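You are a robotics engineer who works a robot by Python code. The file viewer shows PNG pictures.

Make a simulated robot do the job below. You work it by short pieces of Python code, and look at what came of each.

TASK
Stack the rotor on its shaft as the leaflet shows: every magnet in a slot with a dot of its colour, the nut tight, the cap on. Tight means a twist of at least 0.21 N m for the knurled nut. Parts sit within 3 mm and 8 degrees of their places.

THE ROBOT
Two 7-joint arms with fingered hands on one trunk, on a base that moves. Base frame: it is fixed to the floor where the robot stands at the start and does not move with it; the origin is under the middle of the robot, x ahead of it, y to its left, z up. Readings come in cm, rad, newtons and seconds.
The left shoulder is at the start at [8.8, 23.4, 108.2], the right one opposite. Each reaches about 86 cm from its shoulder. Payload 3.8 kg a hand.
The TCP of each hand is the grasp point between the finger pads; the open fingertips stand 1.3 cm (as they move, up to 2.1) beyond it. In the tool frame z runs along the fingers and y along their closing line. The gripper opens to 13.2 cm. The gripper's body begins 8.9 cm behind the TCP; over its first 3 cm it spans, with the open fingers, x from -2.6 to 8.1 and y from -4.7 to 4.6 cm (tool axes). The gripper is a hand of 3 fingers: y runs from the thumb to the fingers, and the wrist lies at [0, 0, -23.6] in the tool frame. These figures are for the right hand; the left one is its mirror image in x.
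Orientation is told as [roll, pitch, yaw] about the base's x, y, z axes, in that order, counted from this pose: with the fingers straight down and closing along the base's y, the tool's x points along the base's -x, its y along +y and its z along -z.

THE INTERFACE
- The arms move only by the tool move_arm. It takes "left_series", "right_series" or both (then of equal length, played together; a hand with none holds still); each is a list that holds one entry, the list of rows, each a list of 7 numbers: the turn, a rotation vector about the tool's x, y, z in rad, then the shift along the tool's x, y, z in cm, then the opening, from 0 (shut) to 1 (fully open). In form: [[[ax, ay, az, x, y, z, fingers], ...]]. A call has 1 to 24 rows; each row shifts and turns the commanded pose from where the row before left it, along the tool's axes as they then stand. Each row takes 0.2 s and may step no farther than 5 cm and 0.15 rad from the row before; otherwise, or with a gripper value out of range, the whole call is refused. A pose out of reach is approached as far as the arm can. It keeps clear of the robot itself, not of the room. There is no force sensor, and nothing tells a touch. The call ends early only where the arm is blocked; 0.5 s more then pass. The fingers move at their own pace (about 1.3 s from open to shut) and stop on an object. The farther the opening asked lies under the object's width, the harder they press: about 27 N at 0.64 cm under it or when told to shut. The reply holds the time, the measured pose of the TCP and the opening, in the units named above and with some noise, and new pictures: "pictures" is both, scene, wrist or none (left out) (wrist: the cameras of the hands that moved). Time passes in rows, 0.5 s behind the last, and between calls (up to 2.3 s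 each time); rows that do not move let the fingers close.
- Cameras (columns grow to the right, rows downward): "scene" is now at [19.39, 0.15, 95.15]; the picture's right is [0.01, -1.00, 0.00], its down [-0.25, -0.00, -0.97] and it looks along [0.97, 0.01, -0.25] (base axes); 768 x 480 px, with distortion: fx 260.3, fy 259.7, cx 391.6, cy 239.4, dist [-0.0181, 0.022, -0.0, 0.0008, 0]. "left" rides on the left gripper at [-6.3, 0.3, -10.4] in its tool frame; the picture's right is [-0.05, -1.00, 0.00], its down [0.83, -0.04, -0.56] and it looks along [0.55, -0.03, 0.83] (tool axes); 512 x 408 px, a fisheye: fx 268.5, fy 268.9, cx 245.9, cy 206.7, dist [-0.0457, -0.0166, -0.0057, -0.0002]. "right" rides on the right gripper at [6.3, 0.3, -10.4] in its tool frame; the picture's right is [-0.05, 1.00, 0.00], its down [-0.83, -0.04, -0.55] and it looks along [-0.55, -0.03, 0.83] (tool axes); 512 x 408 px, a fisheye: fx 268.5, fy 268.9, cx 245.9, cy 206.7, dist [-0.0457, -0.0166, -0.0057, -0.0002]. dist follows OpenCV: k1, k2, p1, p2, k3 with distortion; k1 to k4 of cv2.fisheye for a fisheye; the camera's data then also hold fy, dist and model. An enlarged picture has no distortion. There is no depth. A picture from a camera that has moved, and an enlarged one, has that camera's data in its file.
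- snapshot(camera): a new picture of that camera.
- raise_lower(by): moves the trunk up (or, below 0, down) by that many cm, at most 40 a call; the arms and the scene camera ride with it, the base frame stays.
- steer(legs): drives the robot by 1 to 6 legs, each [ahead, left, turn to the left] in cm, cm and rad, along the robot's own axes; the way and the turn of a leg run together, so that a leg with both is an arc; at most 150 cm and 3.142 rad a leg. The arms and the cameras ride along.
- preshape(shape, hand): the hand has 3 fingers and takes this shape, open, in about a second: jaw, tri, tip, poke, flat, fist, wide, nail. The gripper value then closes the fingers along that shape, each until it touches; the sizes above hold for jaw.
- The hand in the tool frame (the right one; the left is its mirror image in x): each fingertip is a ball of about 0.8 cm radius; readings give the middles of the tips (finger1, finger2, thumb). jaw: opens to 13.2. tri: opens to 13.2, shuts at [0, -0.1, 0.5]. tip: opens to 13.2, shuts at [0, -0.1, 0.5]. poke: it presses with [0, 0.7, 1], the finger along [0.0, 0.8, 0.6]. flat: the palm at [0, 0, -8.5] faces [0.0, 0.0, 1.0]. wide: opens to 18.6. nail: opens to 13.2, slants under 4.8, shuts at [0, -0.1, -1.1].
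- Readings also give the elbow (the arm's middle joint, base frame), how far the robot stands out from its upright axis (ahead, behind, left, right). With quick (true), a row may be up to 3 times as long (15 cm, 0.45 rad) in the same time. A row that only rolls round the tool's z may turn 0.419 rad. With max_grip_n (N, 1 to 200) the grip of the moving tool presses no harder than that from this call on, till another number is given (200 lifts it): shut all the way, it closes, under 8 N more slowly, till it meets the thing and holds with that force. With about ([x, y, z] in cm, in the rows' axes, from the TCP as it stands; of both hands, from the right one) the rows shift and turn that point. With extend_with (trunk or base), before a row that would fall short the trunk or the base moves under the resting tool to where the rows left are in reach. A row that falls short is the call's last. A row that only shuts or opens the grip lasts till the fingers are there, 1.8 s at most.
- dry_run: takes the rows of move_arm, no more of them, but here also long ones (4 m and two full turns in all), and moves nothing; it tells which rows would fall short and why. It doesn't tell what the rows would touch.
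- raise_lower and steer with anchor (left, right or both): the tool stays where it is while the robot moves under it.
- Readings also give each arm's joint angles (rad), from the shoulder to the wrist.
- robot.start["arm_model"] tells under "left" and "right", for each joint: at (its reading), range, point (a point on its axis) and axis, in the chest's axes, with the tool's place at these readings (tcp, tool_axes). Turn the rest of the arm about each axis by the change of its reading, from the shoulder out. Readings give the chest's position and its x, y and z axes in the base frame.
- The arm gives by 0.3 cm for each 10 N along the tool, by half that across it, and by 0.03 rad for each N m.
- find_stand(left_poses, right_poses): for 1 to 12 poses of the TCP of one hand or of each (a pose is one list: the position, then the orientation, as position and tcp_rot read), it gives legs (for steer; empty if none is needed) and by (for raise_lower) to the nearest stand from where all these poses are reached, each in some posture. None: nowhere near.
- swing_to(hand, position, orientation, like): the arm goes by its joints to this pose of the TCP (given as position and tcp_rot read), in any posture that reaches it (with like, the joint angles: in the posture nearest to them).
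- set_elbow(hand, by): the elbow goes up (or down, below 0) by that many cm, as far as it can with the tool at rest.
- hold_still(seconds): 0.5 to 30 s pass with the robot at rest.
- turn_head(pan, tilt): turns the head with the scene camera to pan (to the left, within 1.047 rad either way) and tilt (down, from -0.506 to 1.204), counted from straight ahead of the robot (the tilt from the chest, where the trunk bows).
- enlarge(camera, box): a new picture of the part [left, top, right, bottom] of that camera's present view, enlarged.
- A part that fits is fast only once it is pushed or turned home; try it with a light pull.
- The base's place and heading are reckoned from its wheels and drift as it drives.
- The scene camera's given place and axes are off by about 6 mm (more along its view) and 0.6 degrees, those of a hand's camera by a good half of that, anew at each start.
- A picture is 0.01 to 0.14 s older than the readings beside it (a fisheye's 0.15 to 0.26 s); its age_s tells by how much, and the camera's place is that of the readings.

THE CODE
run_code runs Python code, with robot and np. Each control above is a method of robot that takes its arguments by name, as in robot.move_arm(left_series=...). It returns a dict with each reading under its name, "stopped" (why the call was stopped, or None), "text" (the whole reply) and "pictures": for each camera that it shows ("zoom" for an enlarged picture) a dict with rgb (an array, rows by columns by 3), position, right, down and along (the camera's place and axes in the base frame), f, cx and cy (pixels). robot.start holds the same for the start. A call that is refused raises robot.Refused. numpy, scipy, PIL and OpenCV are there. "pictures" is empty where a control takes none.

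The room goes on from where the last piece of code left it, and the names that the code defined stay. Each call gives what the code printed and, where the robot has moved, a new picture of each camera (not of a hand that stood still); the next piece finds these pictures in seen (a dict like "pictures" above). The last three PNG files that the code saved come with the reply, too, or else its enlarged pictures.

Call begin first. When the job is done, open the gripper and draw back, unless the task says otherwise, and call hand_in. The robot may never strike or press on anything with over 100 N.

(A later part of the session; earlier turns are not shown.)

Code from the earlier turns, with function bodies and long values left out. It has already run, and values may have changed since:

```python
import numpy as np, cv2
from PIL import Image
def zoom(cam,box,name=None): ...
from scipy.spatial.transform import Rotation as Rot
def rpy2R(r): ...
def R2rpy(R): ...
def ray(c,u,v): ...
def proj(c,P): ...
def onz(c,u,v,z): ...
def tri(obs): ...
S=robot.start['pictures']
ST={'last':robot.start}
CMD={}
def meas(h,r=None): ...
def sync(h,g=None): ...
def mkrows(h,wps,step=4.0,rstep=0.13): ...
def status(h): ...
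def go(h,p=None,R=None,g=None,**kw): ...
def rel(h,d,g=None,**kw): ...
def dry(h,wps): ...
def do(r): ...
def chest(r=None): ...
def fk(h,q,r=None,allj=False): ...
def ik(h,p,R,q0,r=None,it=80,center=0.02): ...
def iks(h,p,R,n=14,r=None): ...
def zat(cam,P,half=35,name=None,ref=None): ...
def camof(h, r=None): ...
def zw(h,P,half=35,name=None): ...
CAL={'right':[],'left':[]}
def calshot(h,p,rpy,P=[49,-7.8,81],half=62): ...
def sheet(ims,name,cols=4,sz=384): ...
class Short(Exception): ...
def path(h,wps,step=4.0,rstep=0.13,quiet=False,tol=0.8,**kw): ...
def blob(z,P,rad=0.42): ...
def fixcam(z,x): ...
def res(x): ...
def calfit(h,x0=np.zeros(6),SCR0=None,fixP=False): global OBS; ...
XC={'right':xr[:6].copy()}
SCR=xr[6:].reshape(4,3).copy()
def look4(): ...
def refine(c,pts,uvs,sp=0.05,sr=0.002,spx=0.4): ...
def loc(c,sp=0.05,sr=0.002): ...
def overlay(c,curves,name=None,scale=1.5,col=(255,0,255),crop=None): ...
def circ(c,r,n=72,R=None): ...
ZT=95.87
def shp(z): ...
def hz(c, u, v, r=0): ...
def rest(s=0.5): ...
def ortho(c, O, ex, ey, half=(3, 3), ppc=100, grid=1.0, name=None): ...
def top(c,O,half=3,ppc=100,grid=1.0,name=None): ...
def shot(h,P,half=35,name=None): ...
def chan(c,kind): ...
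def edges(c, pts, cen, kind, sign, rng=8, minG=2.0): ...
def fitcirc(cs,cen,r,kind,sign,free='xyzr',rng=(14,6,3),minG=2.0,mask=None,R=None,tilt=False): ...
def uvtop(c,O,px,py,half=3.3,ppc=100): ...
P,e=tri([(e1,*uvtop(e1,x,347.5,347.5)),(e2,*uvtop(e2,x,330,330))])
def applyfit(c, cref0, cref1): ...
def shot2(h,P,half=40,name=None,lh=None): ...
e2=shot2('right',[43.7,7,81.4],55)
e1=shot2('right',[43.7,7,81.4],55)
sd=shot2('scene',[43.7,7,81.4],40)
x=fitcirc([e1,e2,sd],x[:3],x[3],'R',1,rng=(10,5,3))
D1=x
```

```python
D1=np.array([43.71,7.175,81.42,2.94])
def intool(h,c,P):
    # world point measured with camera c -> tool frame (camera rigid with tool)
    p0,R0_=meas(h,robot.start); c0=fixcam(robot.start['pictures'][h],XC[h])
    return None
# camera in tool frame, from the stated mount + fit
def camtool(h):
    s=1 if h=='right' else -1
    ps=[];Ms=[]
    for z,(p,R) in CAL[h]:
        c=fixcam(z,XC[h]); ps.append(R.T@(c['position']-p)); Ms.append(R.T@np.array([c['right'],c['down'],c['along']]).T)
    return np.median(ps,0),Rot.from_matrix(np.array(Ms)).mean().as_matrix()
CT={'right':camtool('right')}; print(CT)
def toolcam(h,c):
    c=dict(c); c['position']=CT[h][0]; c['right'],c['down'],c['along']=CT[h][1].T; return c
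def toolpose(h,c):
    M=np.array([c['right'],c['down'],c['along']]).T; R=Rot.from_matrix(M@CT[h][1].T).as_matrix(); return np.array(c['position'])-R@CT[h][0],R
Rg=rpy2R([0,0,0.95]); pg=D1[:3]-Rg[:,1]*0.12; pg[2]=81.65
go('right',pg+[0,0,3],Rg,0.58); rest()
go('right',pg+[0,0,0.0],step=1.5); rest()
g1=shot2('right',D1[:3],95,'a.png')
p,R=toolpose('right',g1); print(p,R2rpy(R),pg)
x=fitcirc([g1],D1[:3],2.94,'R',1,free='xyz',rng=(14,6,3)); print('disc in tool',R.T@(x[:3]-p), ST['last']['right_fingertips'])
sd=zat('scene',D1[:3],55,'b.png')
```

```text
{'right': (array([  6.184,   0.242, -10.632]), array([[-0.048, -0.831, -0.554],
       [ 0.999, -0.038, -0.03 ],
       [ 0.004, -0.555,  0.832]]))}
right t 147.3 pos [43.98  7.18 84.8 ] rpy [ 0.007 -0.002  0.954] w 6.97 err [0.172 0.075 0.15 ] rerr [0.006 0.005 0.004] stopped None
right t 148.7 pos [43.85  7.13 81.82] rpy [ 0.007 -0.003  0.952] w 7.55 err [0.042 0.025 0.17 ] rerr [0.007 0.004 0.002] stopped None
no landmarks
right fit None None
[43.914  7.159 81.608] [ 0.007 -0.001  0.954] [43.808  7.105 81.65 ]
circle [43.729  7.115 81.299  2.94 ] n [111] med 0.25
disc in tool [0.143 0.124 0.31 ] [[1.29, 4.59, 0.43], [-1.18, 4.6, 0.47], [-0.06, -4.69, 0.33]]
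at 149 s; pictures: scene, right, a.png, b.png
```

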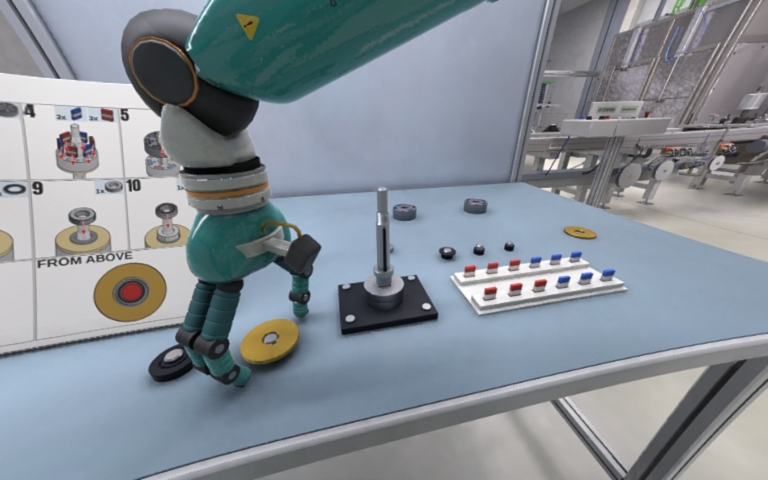

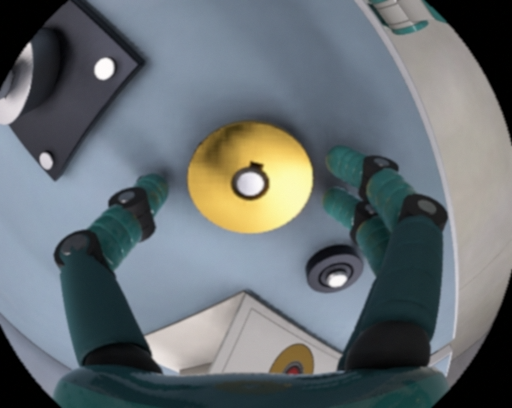

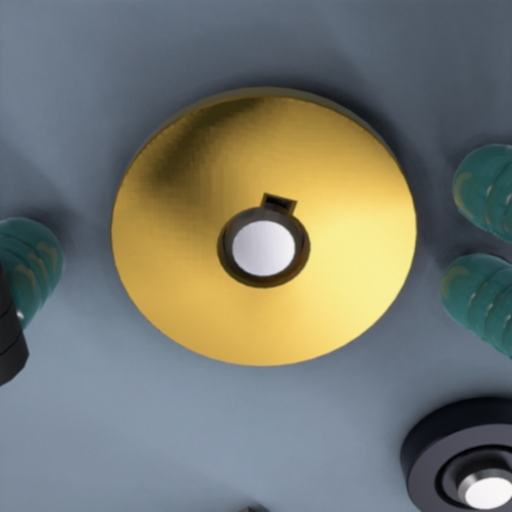

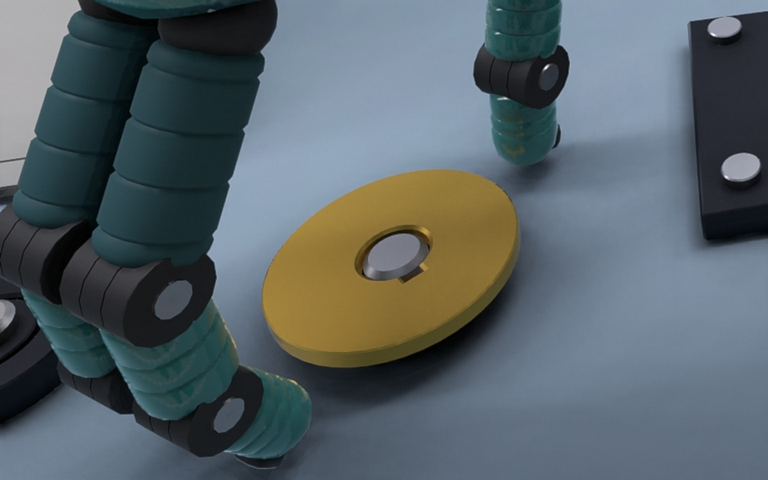

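```python
def ball(c,P,r=0.8):
    d=np.array(P,float)-c['position'];d/=np.linalg.norm(d);a=np.cross(d,[0.3,1,0.1]);a/=np.linalg.norm(a)
    return circ(P,r,48,np.array([a,np.cross(d,a),d]).T)
z=toolcam('right',zoom('right',[120,60,400,300]))
overlay(z,[ball(z,P) for P in [[1.2,4.6,0.49],[-1.2,4.6,0.49],[0,-4.7,0.37]]],'a.png',2);
```

```text
at 149 s; pictures: a.png
```

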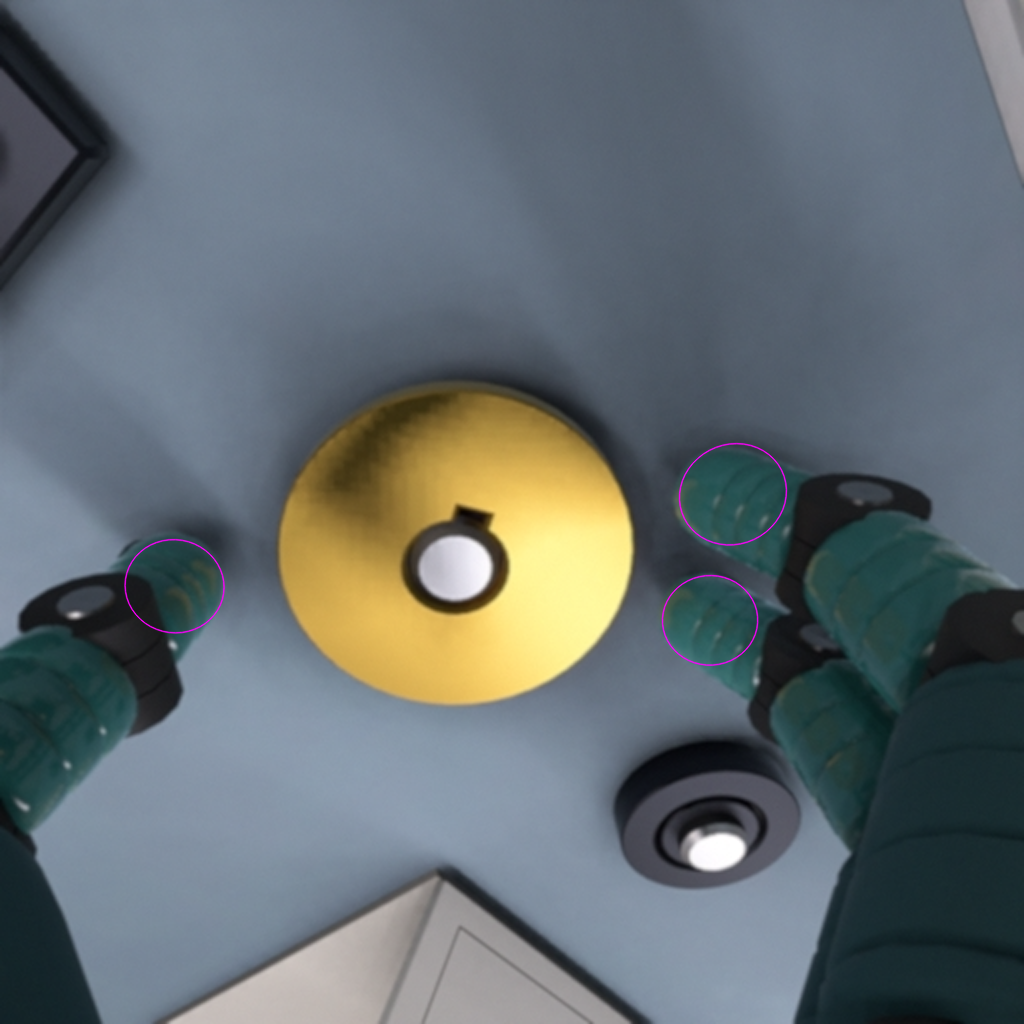

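```python
def relt(h,d,**kw): return rel(h,CMD[h]['R']@np.array(d,float),**kw)
def tshot(h,P=(0,0,0.4),half=75,name=None):
    c0=toolcam(h,robot.start['pictures'][h])
    return toolcam(h,zat(h,P,half,name,ref=c0))
RT=np.eye(3)
relt('right',[0.14,0,0.08]); rest()
z=tshot('right'); x=fitcirc([z],[0,0.12,0.25],2.94,'R',1,free='xyz',rng=(14,6,3))
go('right',g=0.38,max_grip_n=12); rest(1.0); print(ST['last']['right_width'],ST['last']['right_fingertips'])
z=tshot('right'); x=fitcirc([z],x[:3],2.94,'R',1,free='xyz',rng=(14,6,3),tilt=True)
rel('right',[0,0,2.0],step=0.5); rest(); print(ST['last']['right_width'],ST['last']['right_fingertips'])
z=tshot('right',name='a.png'); x=fitcirc([z],x[:3],2.94,'R',1,free='xyz',rng=(14,6,3),tilt=True)
sd=zat('scene',D1[:3],55,'b.png')
```

```text
right t 149.6 pos [43.67  7.1  81.83] rpy [ 0.006 -0.001  0.952] w 7.55 err [-0.056  0.109  0.26 ] rerr [0.004 0.004 0.002] stopped None
circle [0.091 0.023 0.317 2.94 ] n [111] med 0.24
right t 151.4 pos [43.67  7.1  81.82] rpy [ 0.008 -0.004  0.952] w 5.16 err [-0.056  0.109  0.25 ] rerr [0.008 0.004 0.002] stopped None
5.21 [[1.27, 3.34, 0.57], [-1.24, 3.43, 0.46], [-0.05, -3.5, 0.44]]
circle [0.134 0.017 0.292 2.94  0.004 0.007] n [99] med 0.2
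right t 153.5 pos [43.68  7.17 83.55] rpy [ 0.006 -0.003  0.955] w 5.21 err [-0.046  0.179 -0.02 ] rerr [0.006 0.003 0.005] stopped None
5.21 [[1.27, 3.34, 0.57], [-1.24, 3.43, 0.46], [-0.05, -3.5, 0.44]]
circle [0.132 0.008 0.347 2.94  0.003 0.001] n [98] med 0.13
at 154 s; pictures: scene, right, a.png, b.png
```

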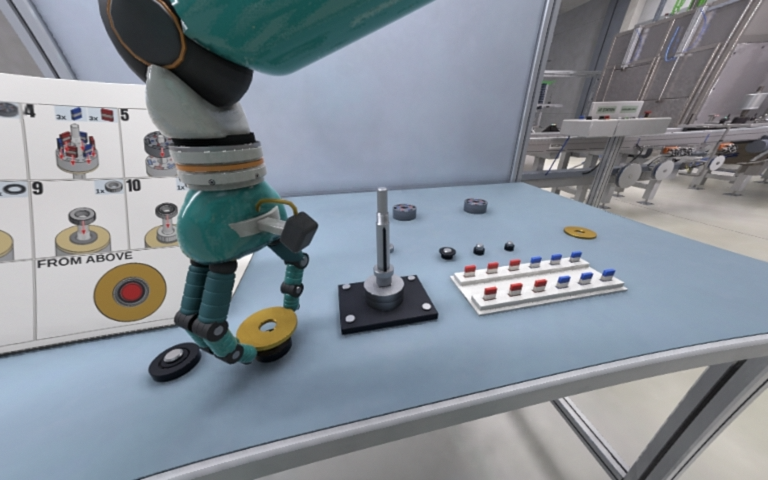

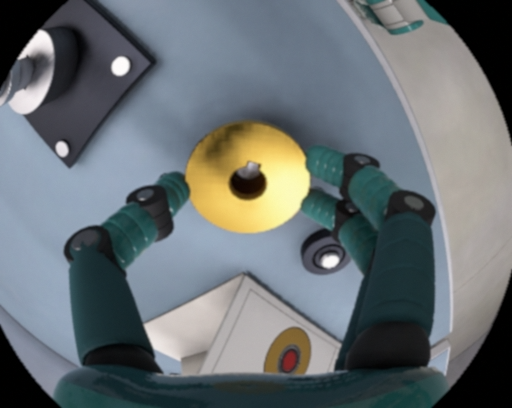

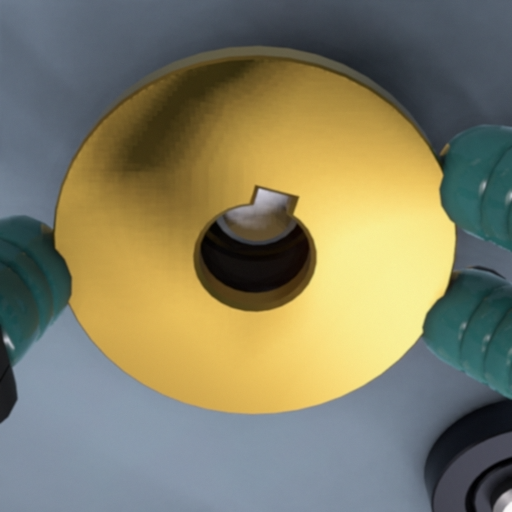

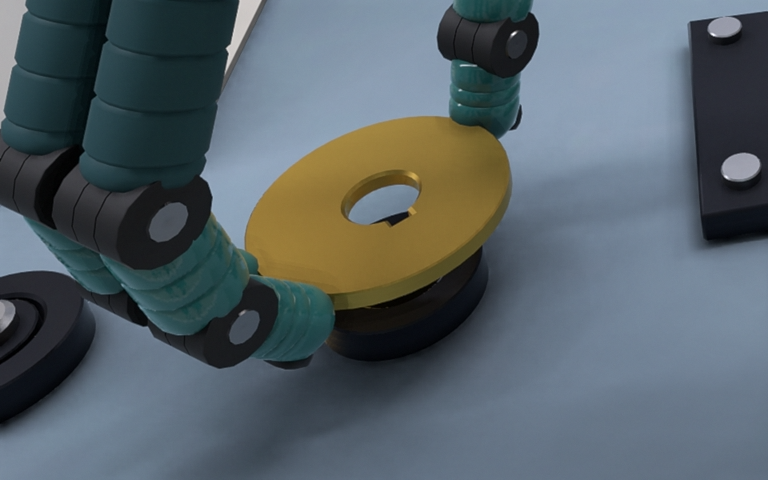

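```python
rel('right',[0,0,15.5],step=2.5); rest()
z=tshot('right'); x=fitcirc([z],x[:3],2.94,'R',1,free='xyz',rng=(14,6,3),tilt=True); HD=x.copy()
ortho(z,HD[:3],[0,-1,0],[-1,0,0],(2,2),150,0.5,'a.png')
Rp=rpy2R([0,0,0.33])
pp=shp(97.5)-Rp@[HD[0],HD[1],0]
go('right',[pp[0],pp[1],99],Rp,step=2.5); rest()
go('right',pp,step=1); rest()
zz=tshot('right',name='b.png')
sd=zat('scene',shp(95),45,'c.png')
```

```text
right t 155.8 pos [43.84  7.07 99.04] rpy [0.004 0.002 0.954] w 5.21 err [ 0.114  0.079 -0.03 ] rerr [0.001 0.004 0.004] stopped None
circle [ 0.131  0.007  0.353  2.94   0.002 -0.001] n [98] med 0.24
right t 158.1 pos [48.34 -6.06 99.09] rpy [0.001 0.001 0.33 ] w 5.21 err [-0.222  0.237  0.09 ] rerr [ 0.001  0.001 -0.   ] stopped None
right t 159.4 pos [48.49 -6.29 97.58] rpy [-0.001  0.001  0.33 ] w 5.21 err [-0.072  0.007  0.08 ] rerr [-0.001  0.001  0.   ] stopped None
at 160 s; pictures: scene, right, a.png, b.png, c.png
```

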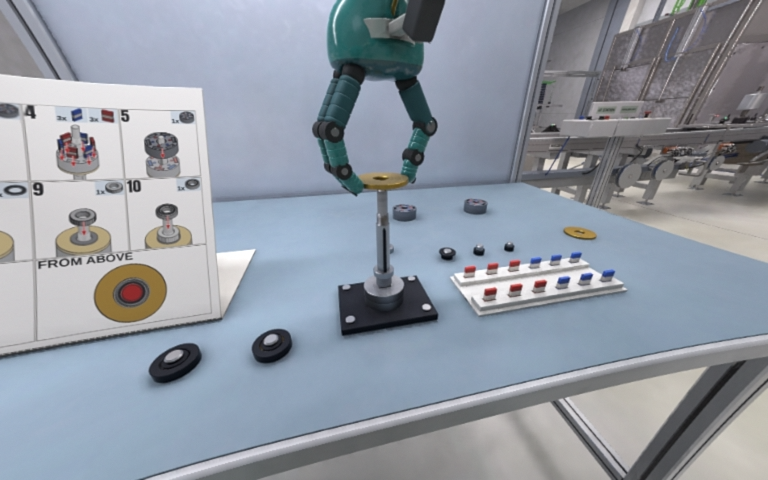

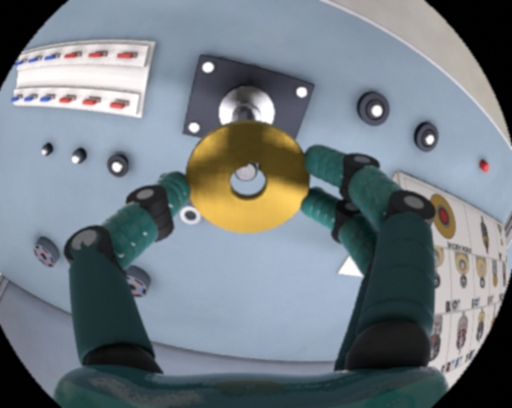

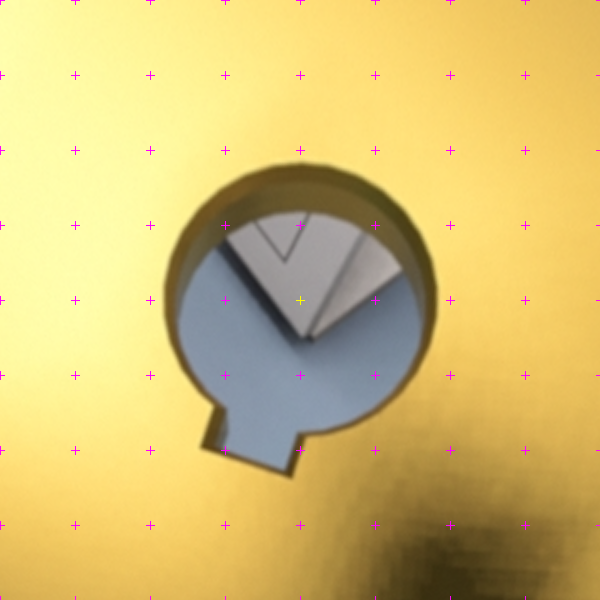

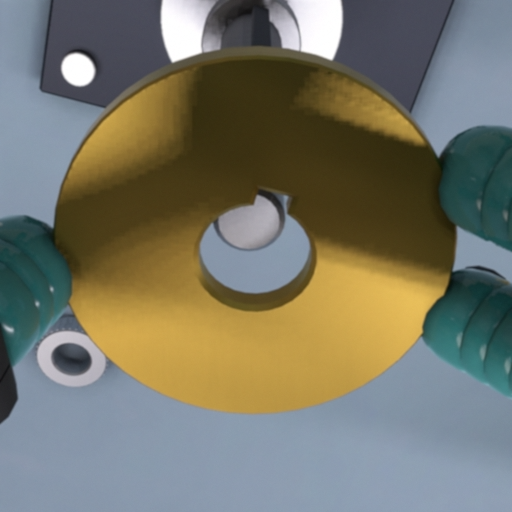

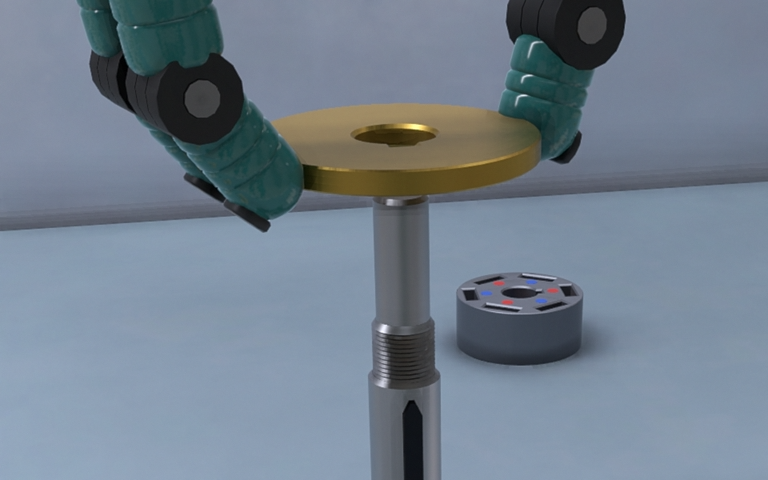

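```python
def handpose(h,extra=None):
    cn=camof(h); uv=proj(cn,SCR); lo=np.maximum(uv.min(0)-16,0); hi=np.minimum(uv.max(0)+16,[512,408])
    a=fixcam(zoom(h,[int(lo[0]),int(lo[1]),int(hi[0]),int(hi[1])]),XC[h]); a2=loc(a,0.07,0.0025)
    p,R=toolpose(h,a2); print('handpose',p,R2rpy(R),'rms',a2.get('rms'),'reading',meas(h)[0]); return p,R,a2
p,R,a2=handpose('right')
print('shaft in tool',R.T@(shp(ZT)-p),'disc',HD[:3])
zt=(R.T@(shp(ZT)-p))[2]
print(fitcirc([zz],onz(zz,250,219,zt),0.48,'gray',1,free='xyr',rng=(5,3)))
```

```text
handpose [48.599 -6.217 97.534] [-0.001 -0.001  0.33 ] rms 0.15725626561962205 reading [48.49 -6.29 97.57]
shaft in tool [ 0.195 -0.056  1.664] disc [0.131 0.007 0.353]
circle [ 0.111 -0.091  1.664  0.491] n [91] med 0.15
[ 0.111 -0.091  1.664  0.491]
at 160 s; pictures: 321_zoom.png
```

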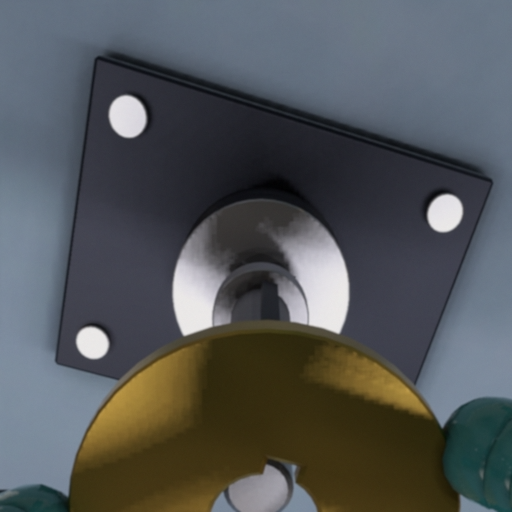

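```python
relt('right',[0.02,-0.08,0],quiet=True)
rel('right',[0,0,-4.3],step=1); rest()
def shaftcheck(h,hole,name=None):
    p,R,a2=handpose(h)
    s=R.T@(shp(ZT)-p); zz=tshot(h,[0,0,(s[2]+hole[2])/2],75,name)
    try: x=fitcirc([zz],s,0.49,'gray',0,free='xy',rng=(8,4,2))
    except Exception as e: x=s
    # shaft axis at the hole's level
    ax=R.T@np.array([0,0,1.]); a=s+ax*(hole[2]-s[2])/ax[2]; b=x[:3]+ax*(hole[2]-s[2])/ax[2]
    print('axis-hole: landmarks',(a-hole[:3])[:2],'top',(b-hole[:3])[:2],'hole world',p+R@hole[:3])
    return p,R,zz
p,R,zz=shaftcheck('right',HD,'a.png')
sd=zat('scene',shp(93),45,'c.png')
```

```text
right t 162.0 pos [48.57 -6.41 93.33] rpy [-0.001  0.001  0.33 ] w 5.21 err [ 0.001 -0.031  0.13 ] rerr [-0.001  0.001  0.   ] stopped None
handpose [48.759 -6.366 93.259] [ 0.002 -0.001  0.33 ] rms 0.2575171961048199 reading [48.58 -6.41 93.3 ]
circle [ 0.307  0.163 -2.611  0.49 ] n [25] med 0.38
axis-hole: landmarks [0.165 0.128] top [0.178 0.151] hole world [48.632 -6.401 92.906]
at 162 s; pictures: scene, right, a.png, c.png
```

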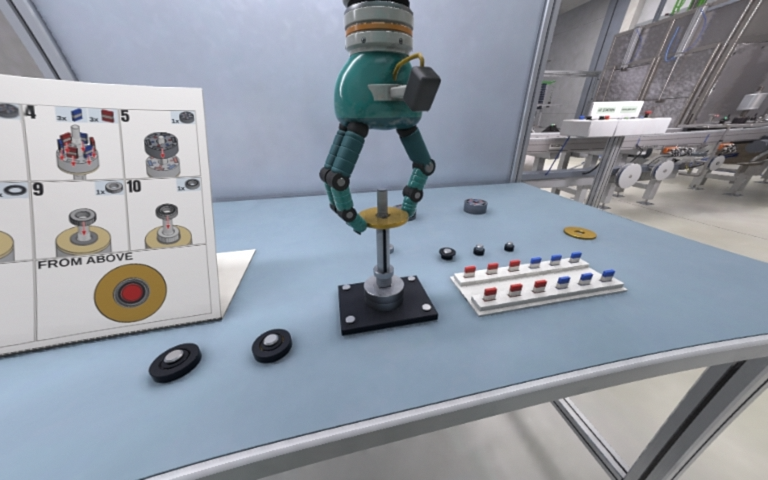

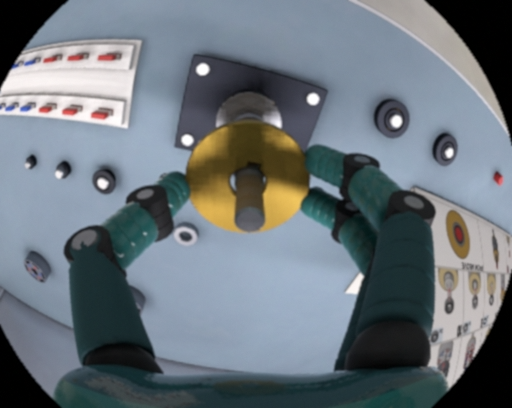

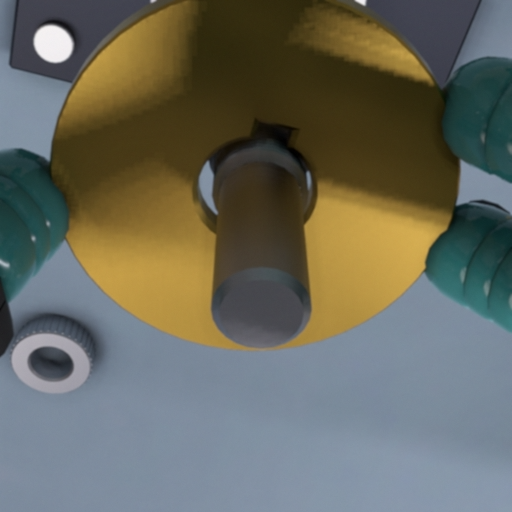

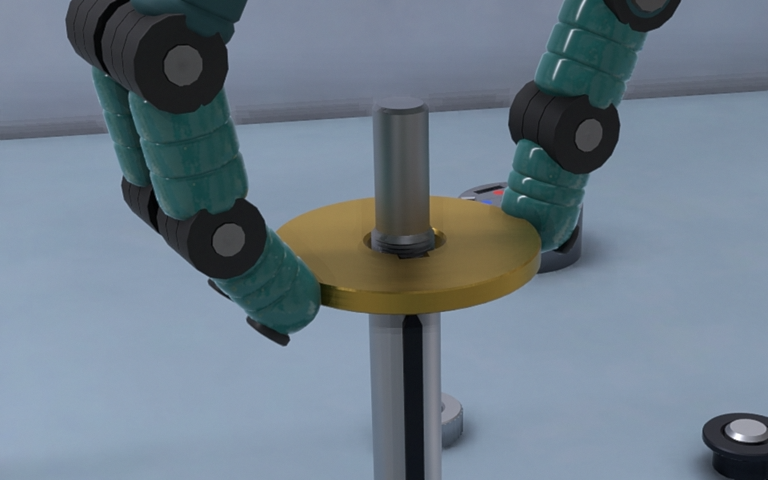

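```python
def servo(h,ptool,target,tol=0.05,n=6,axes=(0,1),gain=0.8):
    for i in range(n):
        p,R,a2=handpose(h); e=np.array(target,float)-(p+R@np.array(ptool[:3])); m=np.zeros(3); m[list(axes)]=1; e=e*m
        print('   err',e)
        if np.abs(e).max()<tol or i==n-1: break
        rel(h,e*gain,quiet=True); rest()
    return p,R
p,R=servo('right',HD,shp(0))
z=tshot('right',name='a.png'); x=fitcirc([z],HD[:3],2.94,'brass',1,free='xyz',rng=(8,4,3),tilt=True)
sd=zat('scene',shp(93),45,'c.png')
```

```text
handpose [48.759 -6.365 93.261] [ 0.002 -0.001  0.33 ] rms 0.2584001066386093 reading [48.58 -6.41 93.3 ]
   err [-0.197  0.068 -0.   ]
handpose [48.549 -6.312 93.296] [-0.002 -0.001  0.33 ] rms 0.15221387628945562 reading [48.37 -6.26 93.32]
   err [ 0.012  0.015 -0.   ]
circle [ 0.18   0.015  0.314  2.94   0.008 -0.009] n [100] med 0.25
at 163 s; pictures: scene, a.png, c.png
```

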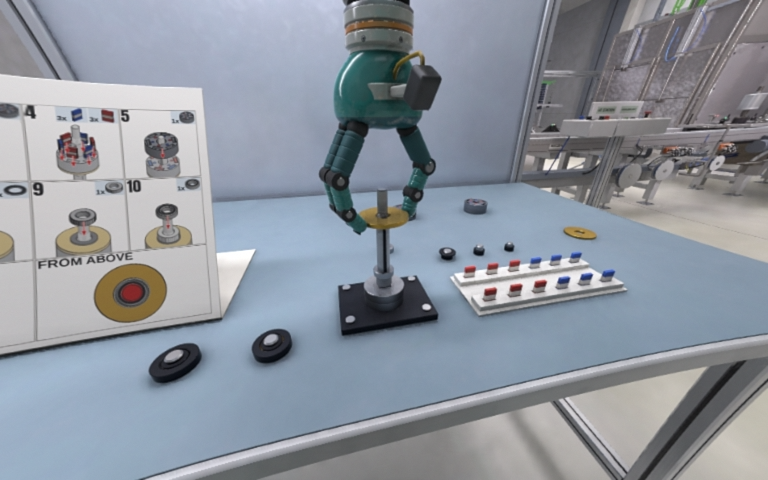

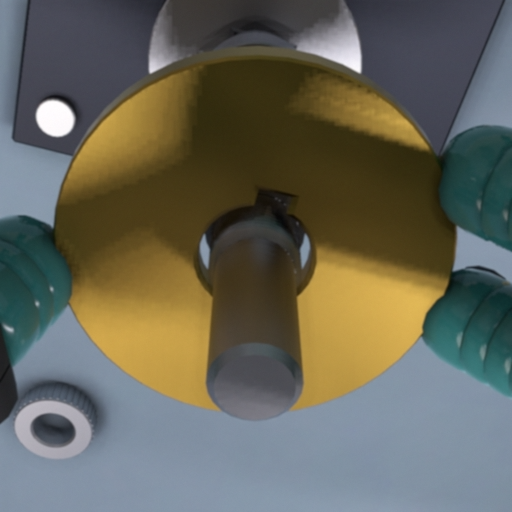

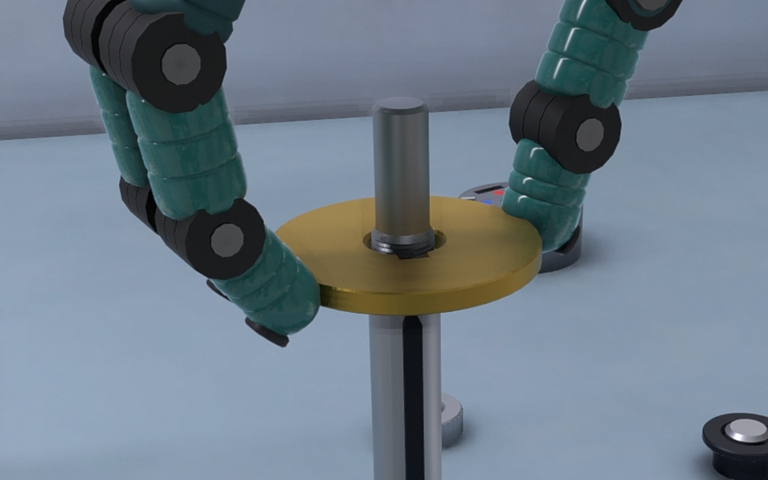

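```python
def disccheck(h,ref,r=2.94,kind='brass',name=None):
    z=tshot(h,name=name); return fitcirc([z],ref[:3],r,kind,1,free='xyz',rng=(12,5,3),tilt=True)
x0=x.copy()
for i in range(6):
    rel('right',[0,0,-0.4],quiet=True); rest(); print(meas('right')[0]-CMD['right']['p'],meas('right')[0])
    x=disccheck('right',x,name='a.png')
    if abs(x[2]-x0[2])>0.15 or np.abs(x[4:]-x0[4:]).max()>0.06: print('shift!'); break
sd=zat('scene',shp(91),45,'c.png')
```

```text
[-0.021  0.065  0.1  ] [48.39 -6.26 92.9 ]
circle [ 0.18   0.014  0.313  2.94   0.007 -0.009] n [94] med 0.24
[0.049 0.025 0.   ] [48.46 -6.3  92.4 ]
circle [ 0.18   0.014  0.312  2.94   0.008 -0.008] n [94] med 0.23
[0.079 0.045 0.01 ] [48.49 -6.28 92.01]
circle [ 0.183  0.013  0.314  2.94   0.008 -0.008] n [94] med 0.22
[ 0.149 -0.045  0.21 ] [48.56 -6.37 91.81]
circle [ 0.187  0.015  0.309  2.94   0.009 -0.008] n [94] med 0.22
[ 0.079 -0.075  0.18 ] [48.49 -6.4  91.38]
circle [ 0.187  0.016  0.315  2.94   0.008 -0.009] n [93] med 0.23
[-0.171  0.065  0.22 ] [48.24 -6.26 91.02]
circle [ 0.192  0.016  0.316  2.94   0.009 -0.011] n [94] med 0.22
at 170 s; pictures: scene, right, a.png, c.png
```

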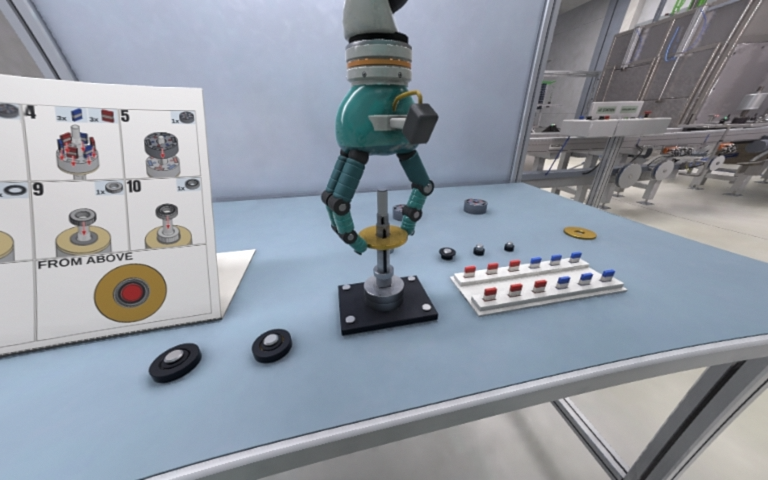

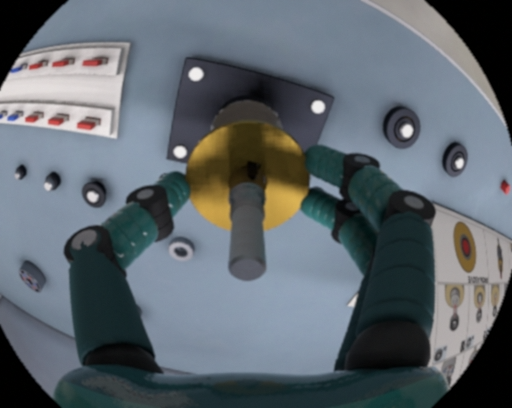

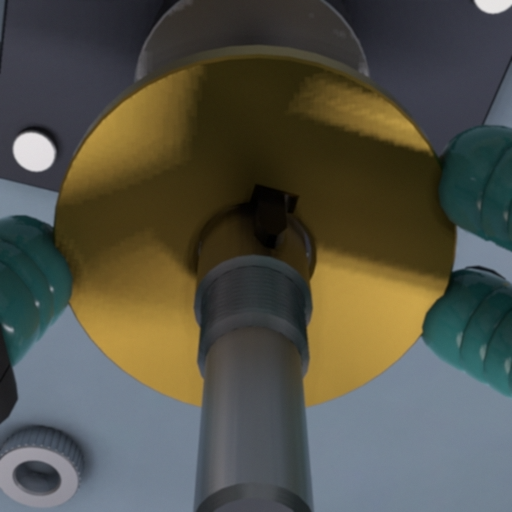

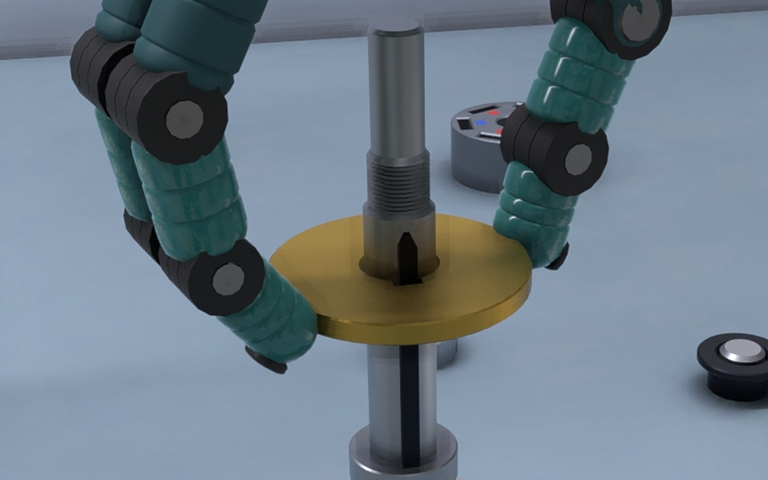

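```python
for i in range(4):
    rel('right',[0,0,-0.75],quiet=True); rest(); print(meas('right')[0]-CMD['right']['p'],meas('right')[0])
    x=disccheck('right',x,name='a.png')
    if abs(x[2]-x0[2])>0.15 or np.abs(x[4:]-x0[4:]).max()>0.06: print('shift!'); break
sd=zat('scene',shp(91.5),70,'c.png')
```

```text
[ 0.029  0.095 -0.02 ] [48.44 -6.23 90.03]
circle [ 0.197  0.012  0.314  2.94   0.007 -0.011] n [92] med 0.23
[0.119 0.105 0.03 ] [48.53 -6.22 89.33]
circle [ 0.201  0.013  0.312  2.94   0.008 -0.009] n [94] med 0.23
[-0.071  0.045  0.02 ] [48.34 -6.28 88.57]
circle [ 0.206  0.012  0.306  2.94   0.008 -0.011] n [90] med 0.17
[-0.011  0.015  0.06 ] [48.4  -6.31 87.86]
circle [ 0.204  0.008  0.297  2.94   0.012 -0.011] n [91] med 0.15
at 174 s; pictures: scene, right, a.png, c.png
```

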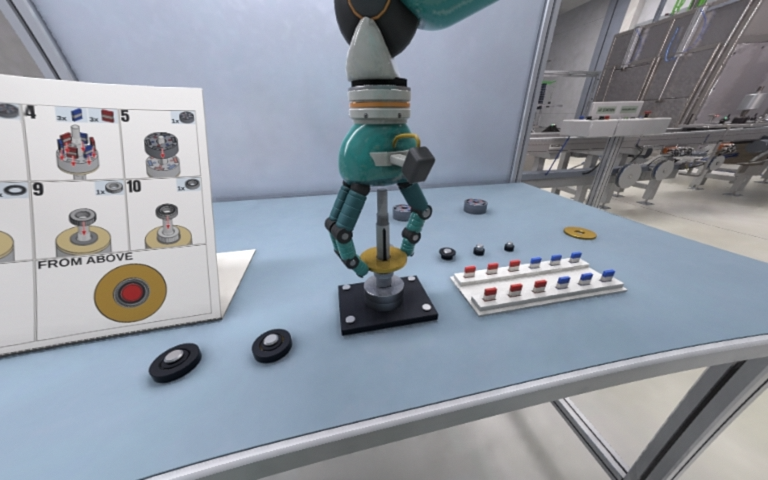

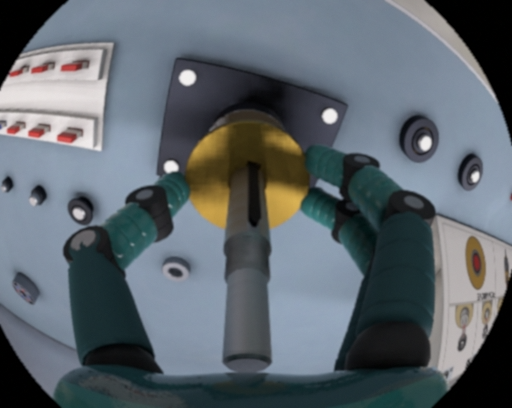

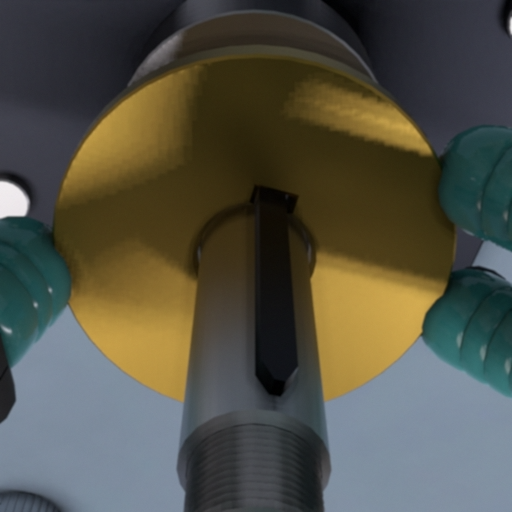

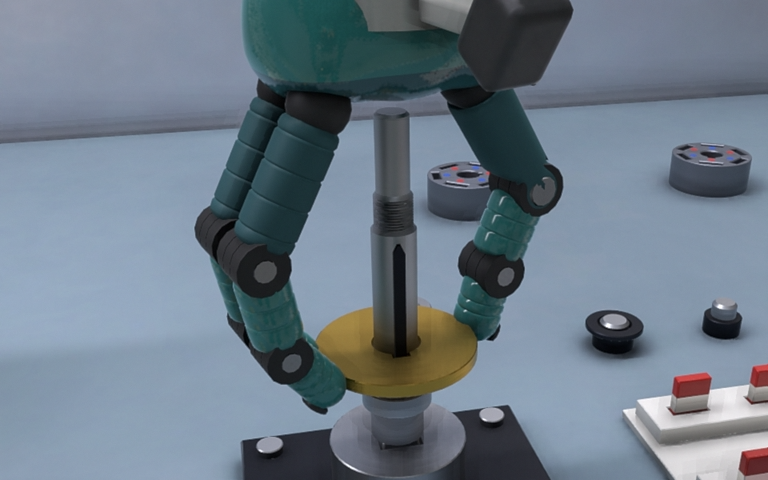

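```python
rel('right',[0,0,-0.2],quiet=True)
go('right',g=0.58); rest(1.0)
rel('right',[0,0,13],step=3); rest()
sd=shot2('scene',shp(86),45,'c.png')
zz=shot2('right',shp(86),45)
x=fitcirc([zz,sd],shp(86.1),2.94,'brass',1,free='xyz',rng=(12,5,3),tilt=True)
overlay(sd,[circ(x[:3],2.94),circ(shp(85.7),1.25)],'a.png',1.2);
```

```text
right t 176.0 pos [48.35 -6.19 87.69] rpy [0.001 0.001 0.329] w 7.54 err [-0.061  0.135  0.09 ] rerr [ 0.001  0.001 -0.001] stopped None
right t 178.5 pos [ 48.43  -6.24 100.76] rpy [0.001 0.    0.329] w 7.57 err [0.019 0.085 0.16 ] rerr [ 0.001  0.    -0.001] stopped None
scene fit [-0.001 -0.028 -0.106  0.     0.     0.   ] 0.05443184339157996
right fit [ 0.05   0.04   0.021 -0.002  0.001  0.001] 0.2002050438597375
circle [48.513 -6.295 86.06   2.94  -0.015 -0.1  ] n [97, 85] med 0.88
at 179 s; pictures: scene, right, c.png, a.png
```

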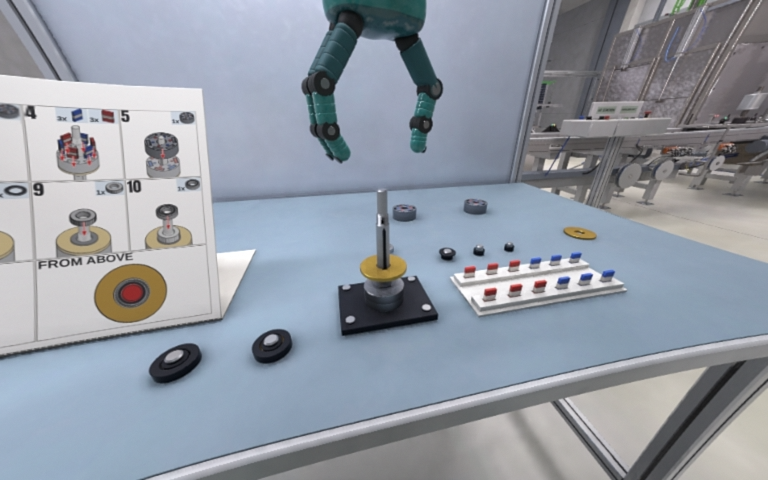

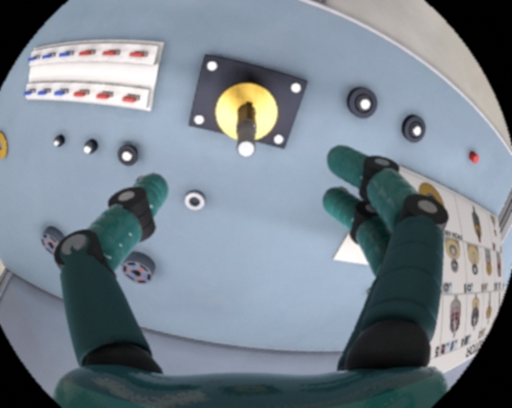

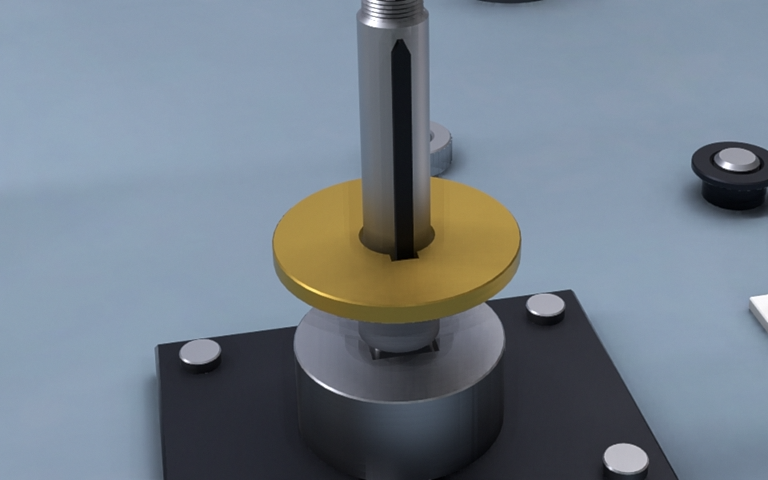

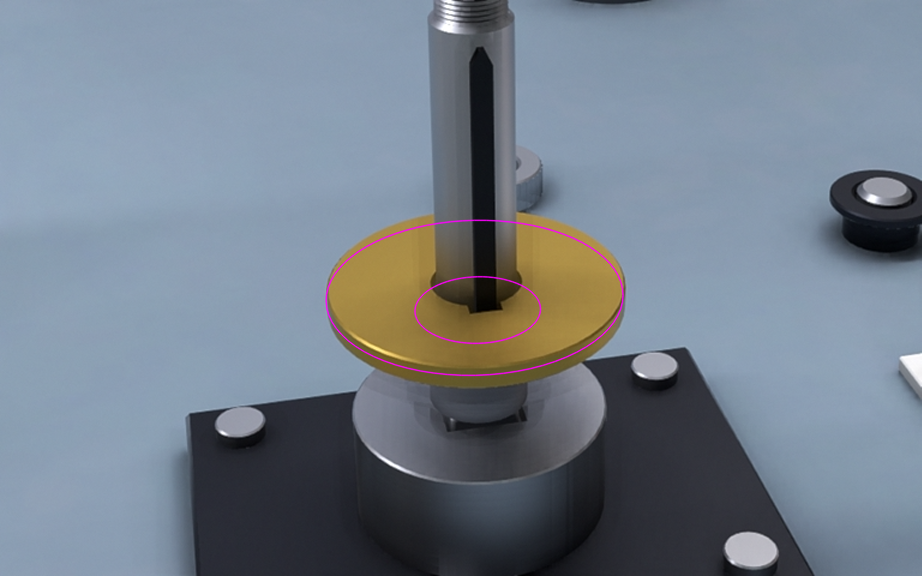

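```python
x=fitcirc([sd],shp(86.25),2.94,'R',0,free='xyz',rng=(4,3,2))
overlay(sd,[circ(shp(86.25),2.96),circ(shp(85.77),2.98)],'a.png',1.2)
print(onz(seen['right'],138,267,82.2),onz(seen['right'],51,240,82.2))
for poses in [[[79,-17,82,0,0,1.57]],[[79,-36.5,82,0,0,1.57]],[[79,-17,82,0,0,1.57],[79,-36.5,82,0,0,1.57],[48.4,-6.3,100,0,0,1.57],[48.4,-6.3,88,0,0,1.57]]]:
    print(robot.find_stand(right_poses=poses)['text'])
print(robot.find_stand(left_poses=[[75,29,81,0,0,0]])['text'])
print(ST['last']['text'])
```

```text
circle [48.699 -6.339 86.082  2.94 ] n [48] med 0.22
[ 77.737 -16.948  82.2  ] [ 78.294 -35.982  82.2  ]
legs: [[22.5, 0.0, 0.0]]
by: -10.0
legs: [[22.5, 0.0, 0.0]]
by: -10.0
legs: [[22.5, 0.0, 0.0]]
by: -10.0
legs: [[22.5, 0.0, 0.0]]
by: 0.0
t: 179.0
left_position: [38.3, 33.98, 110.05]
left_tcp_rot: [-0.001, 0.005, 0.0]
left_width: 13.18
left_shape: jaw
left_fingertips: [[-1.22, 7.45, 0.52], [1.2, 7.41, 0.49], [0.04, -7.51, 0.36]]
left_joint angles: [1.614, 1.656, -0.929, 1.99, -1.185, 1.806, -0.77]
left_elbow: [16.37, 52.54, 125.75]
right_position: [48.43, -6.21, 100.76]
right_tcp_rot: [-0.001, 0.0, 0.329]
right_width: 7.57
right_shape: jaw
right_fingertips: [[1.22, 4.67, 0.52], [-1.16, 4.62, 0.53], [0.01, -4.71, 0.43]]
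right_joint angles: [2.068, 0.822, -1.599, 1.609, -1.22, 1.398, 2.403]
right_elbow: [34.13, -32.29, 128.61]
trunk travel left (down, up): [-45.5, 2.7]
robot x, y, heading: [0.08, -0.2, 0.003]
stands out: [53.2, 28.0, 59.8, 39.2]
chest position: [0.4, -0.02, 116.09]
chest axes: [[0.9708, 0.0, -0.2399], [0.0, 1.0, 0.0], [0.2399, 0.0, 0.9708]]
head pan, tilt: [-0.202, 0.449]
at 179 s; pictures: scene, a.png
```

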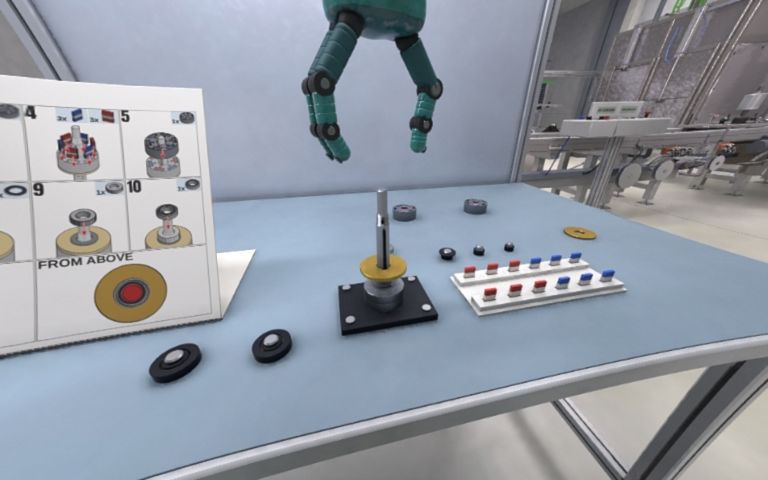

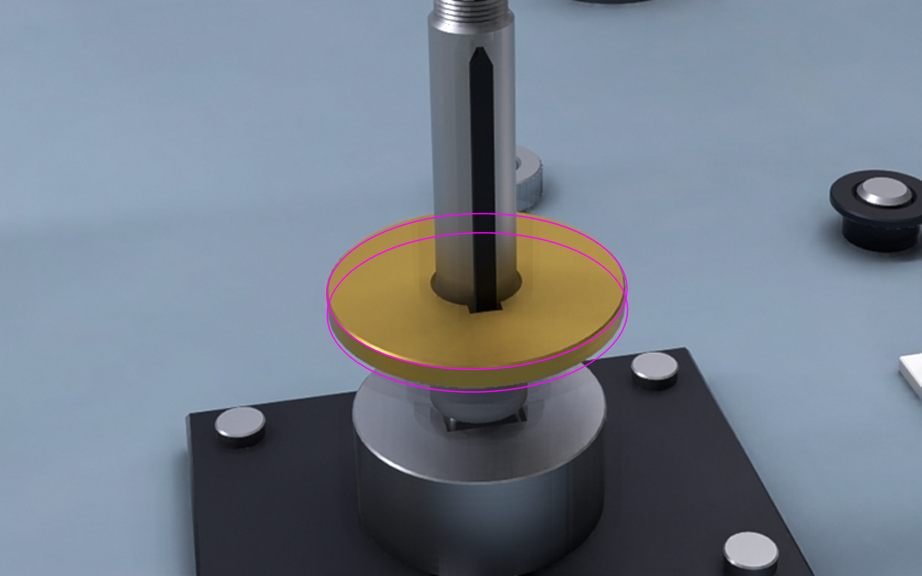

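```python
XC['left']=np.zeros(6)
sc=fixcam(seen['scene'],XC['scene'])
print('table edge',onz(S['scene'],400,404,79.9),onz(S['scene'],100,405,79.9))
s0=fixcam(S['scene'],XC['scene'])
print('leaflet top right',tri([(s0,299,96),(sc,202,89)]),'bottom right',onz(sc,220,319,80),'foot back',onz(sc,255,251,80))
go('right',[45,-22,104],rpy2R([0,0,0.9]))
go('left',[28,36,108],rpy2R([0,0,0.9])); rest()
l=robot.snapshot(camera='left')['pictures']['left']
Image.fromarray(cv2.resize(l['rgb'],None,fx=2,fy=2)).save('a.png')
```

```text
table edge [33.668 -0.202 79.9  ] [33.654 19.957 79.9  ]
leaflet top right (array([ 63.77 ,  14.954, 106.608]), [0.4131366991853186, 0.41313669918531803]) bottom right [50.07  14.608 80.   ] foot back [69.162 15.096 80.   ]
right t 180.5 pos [ 44.98 -21.89 104.02] rpy [0.003 0.    0.902] w 7.57 err [-0.02  0.11  0.02] rerr [0.002 0.002 0.002] stopped None
left t 182.4 pos [ 27.83  36.01 107.84] rpy [0.003 0.009 0.901] w 13.18 err [-0.17  0.01 -0.16] rerr [-0.005  0.008  0.001] stopped None
at 183 s; pictures: scene, right, left, a.png
```

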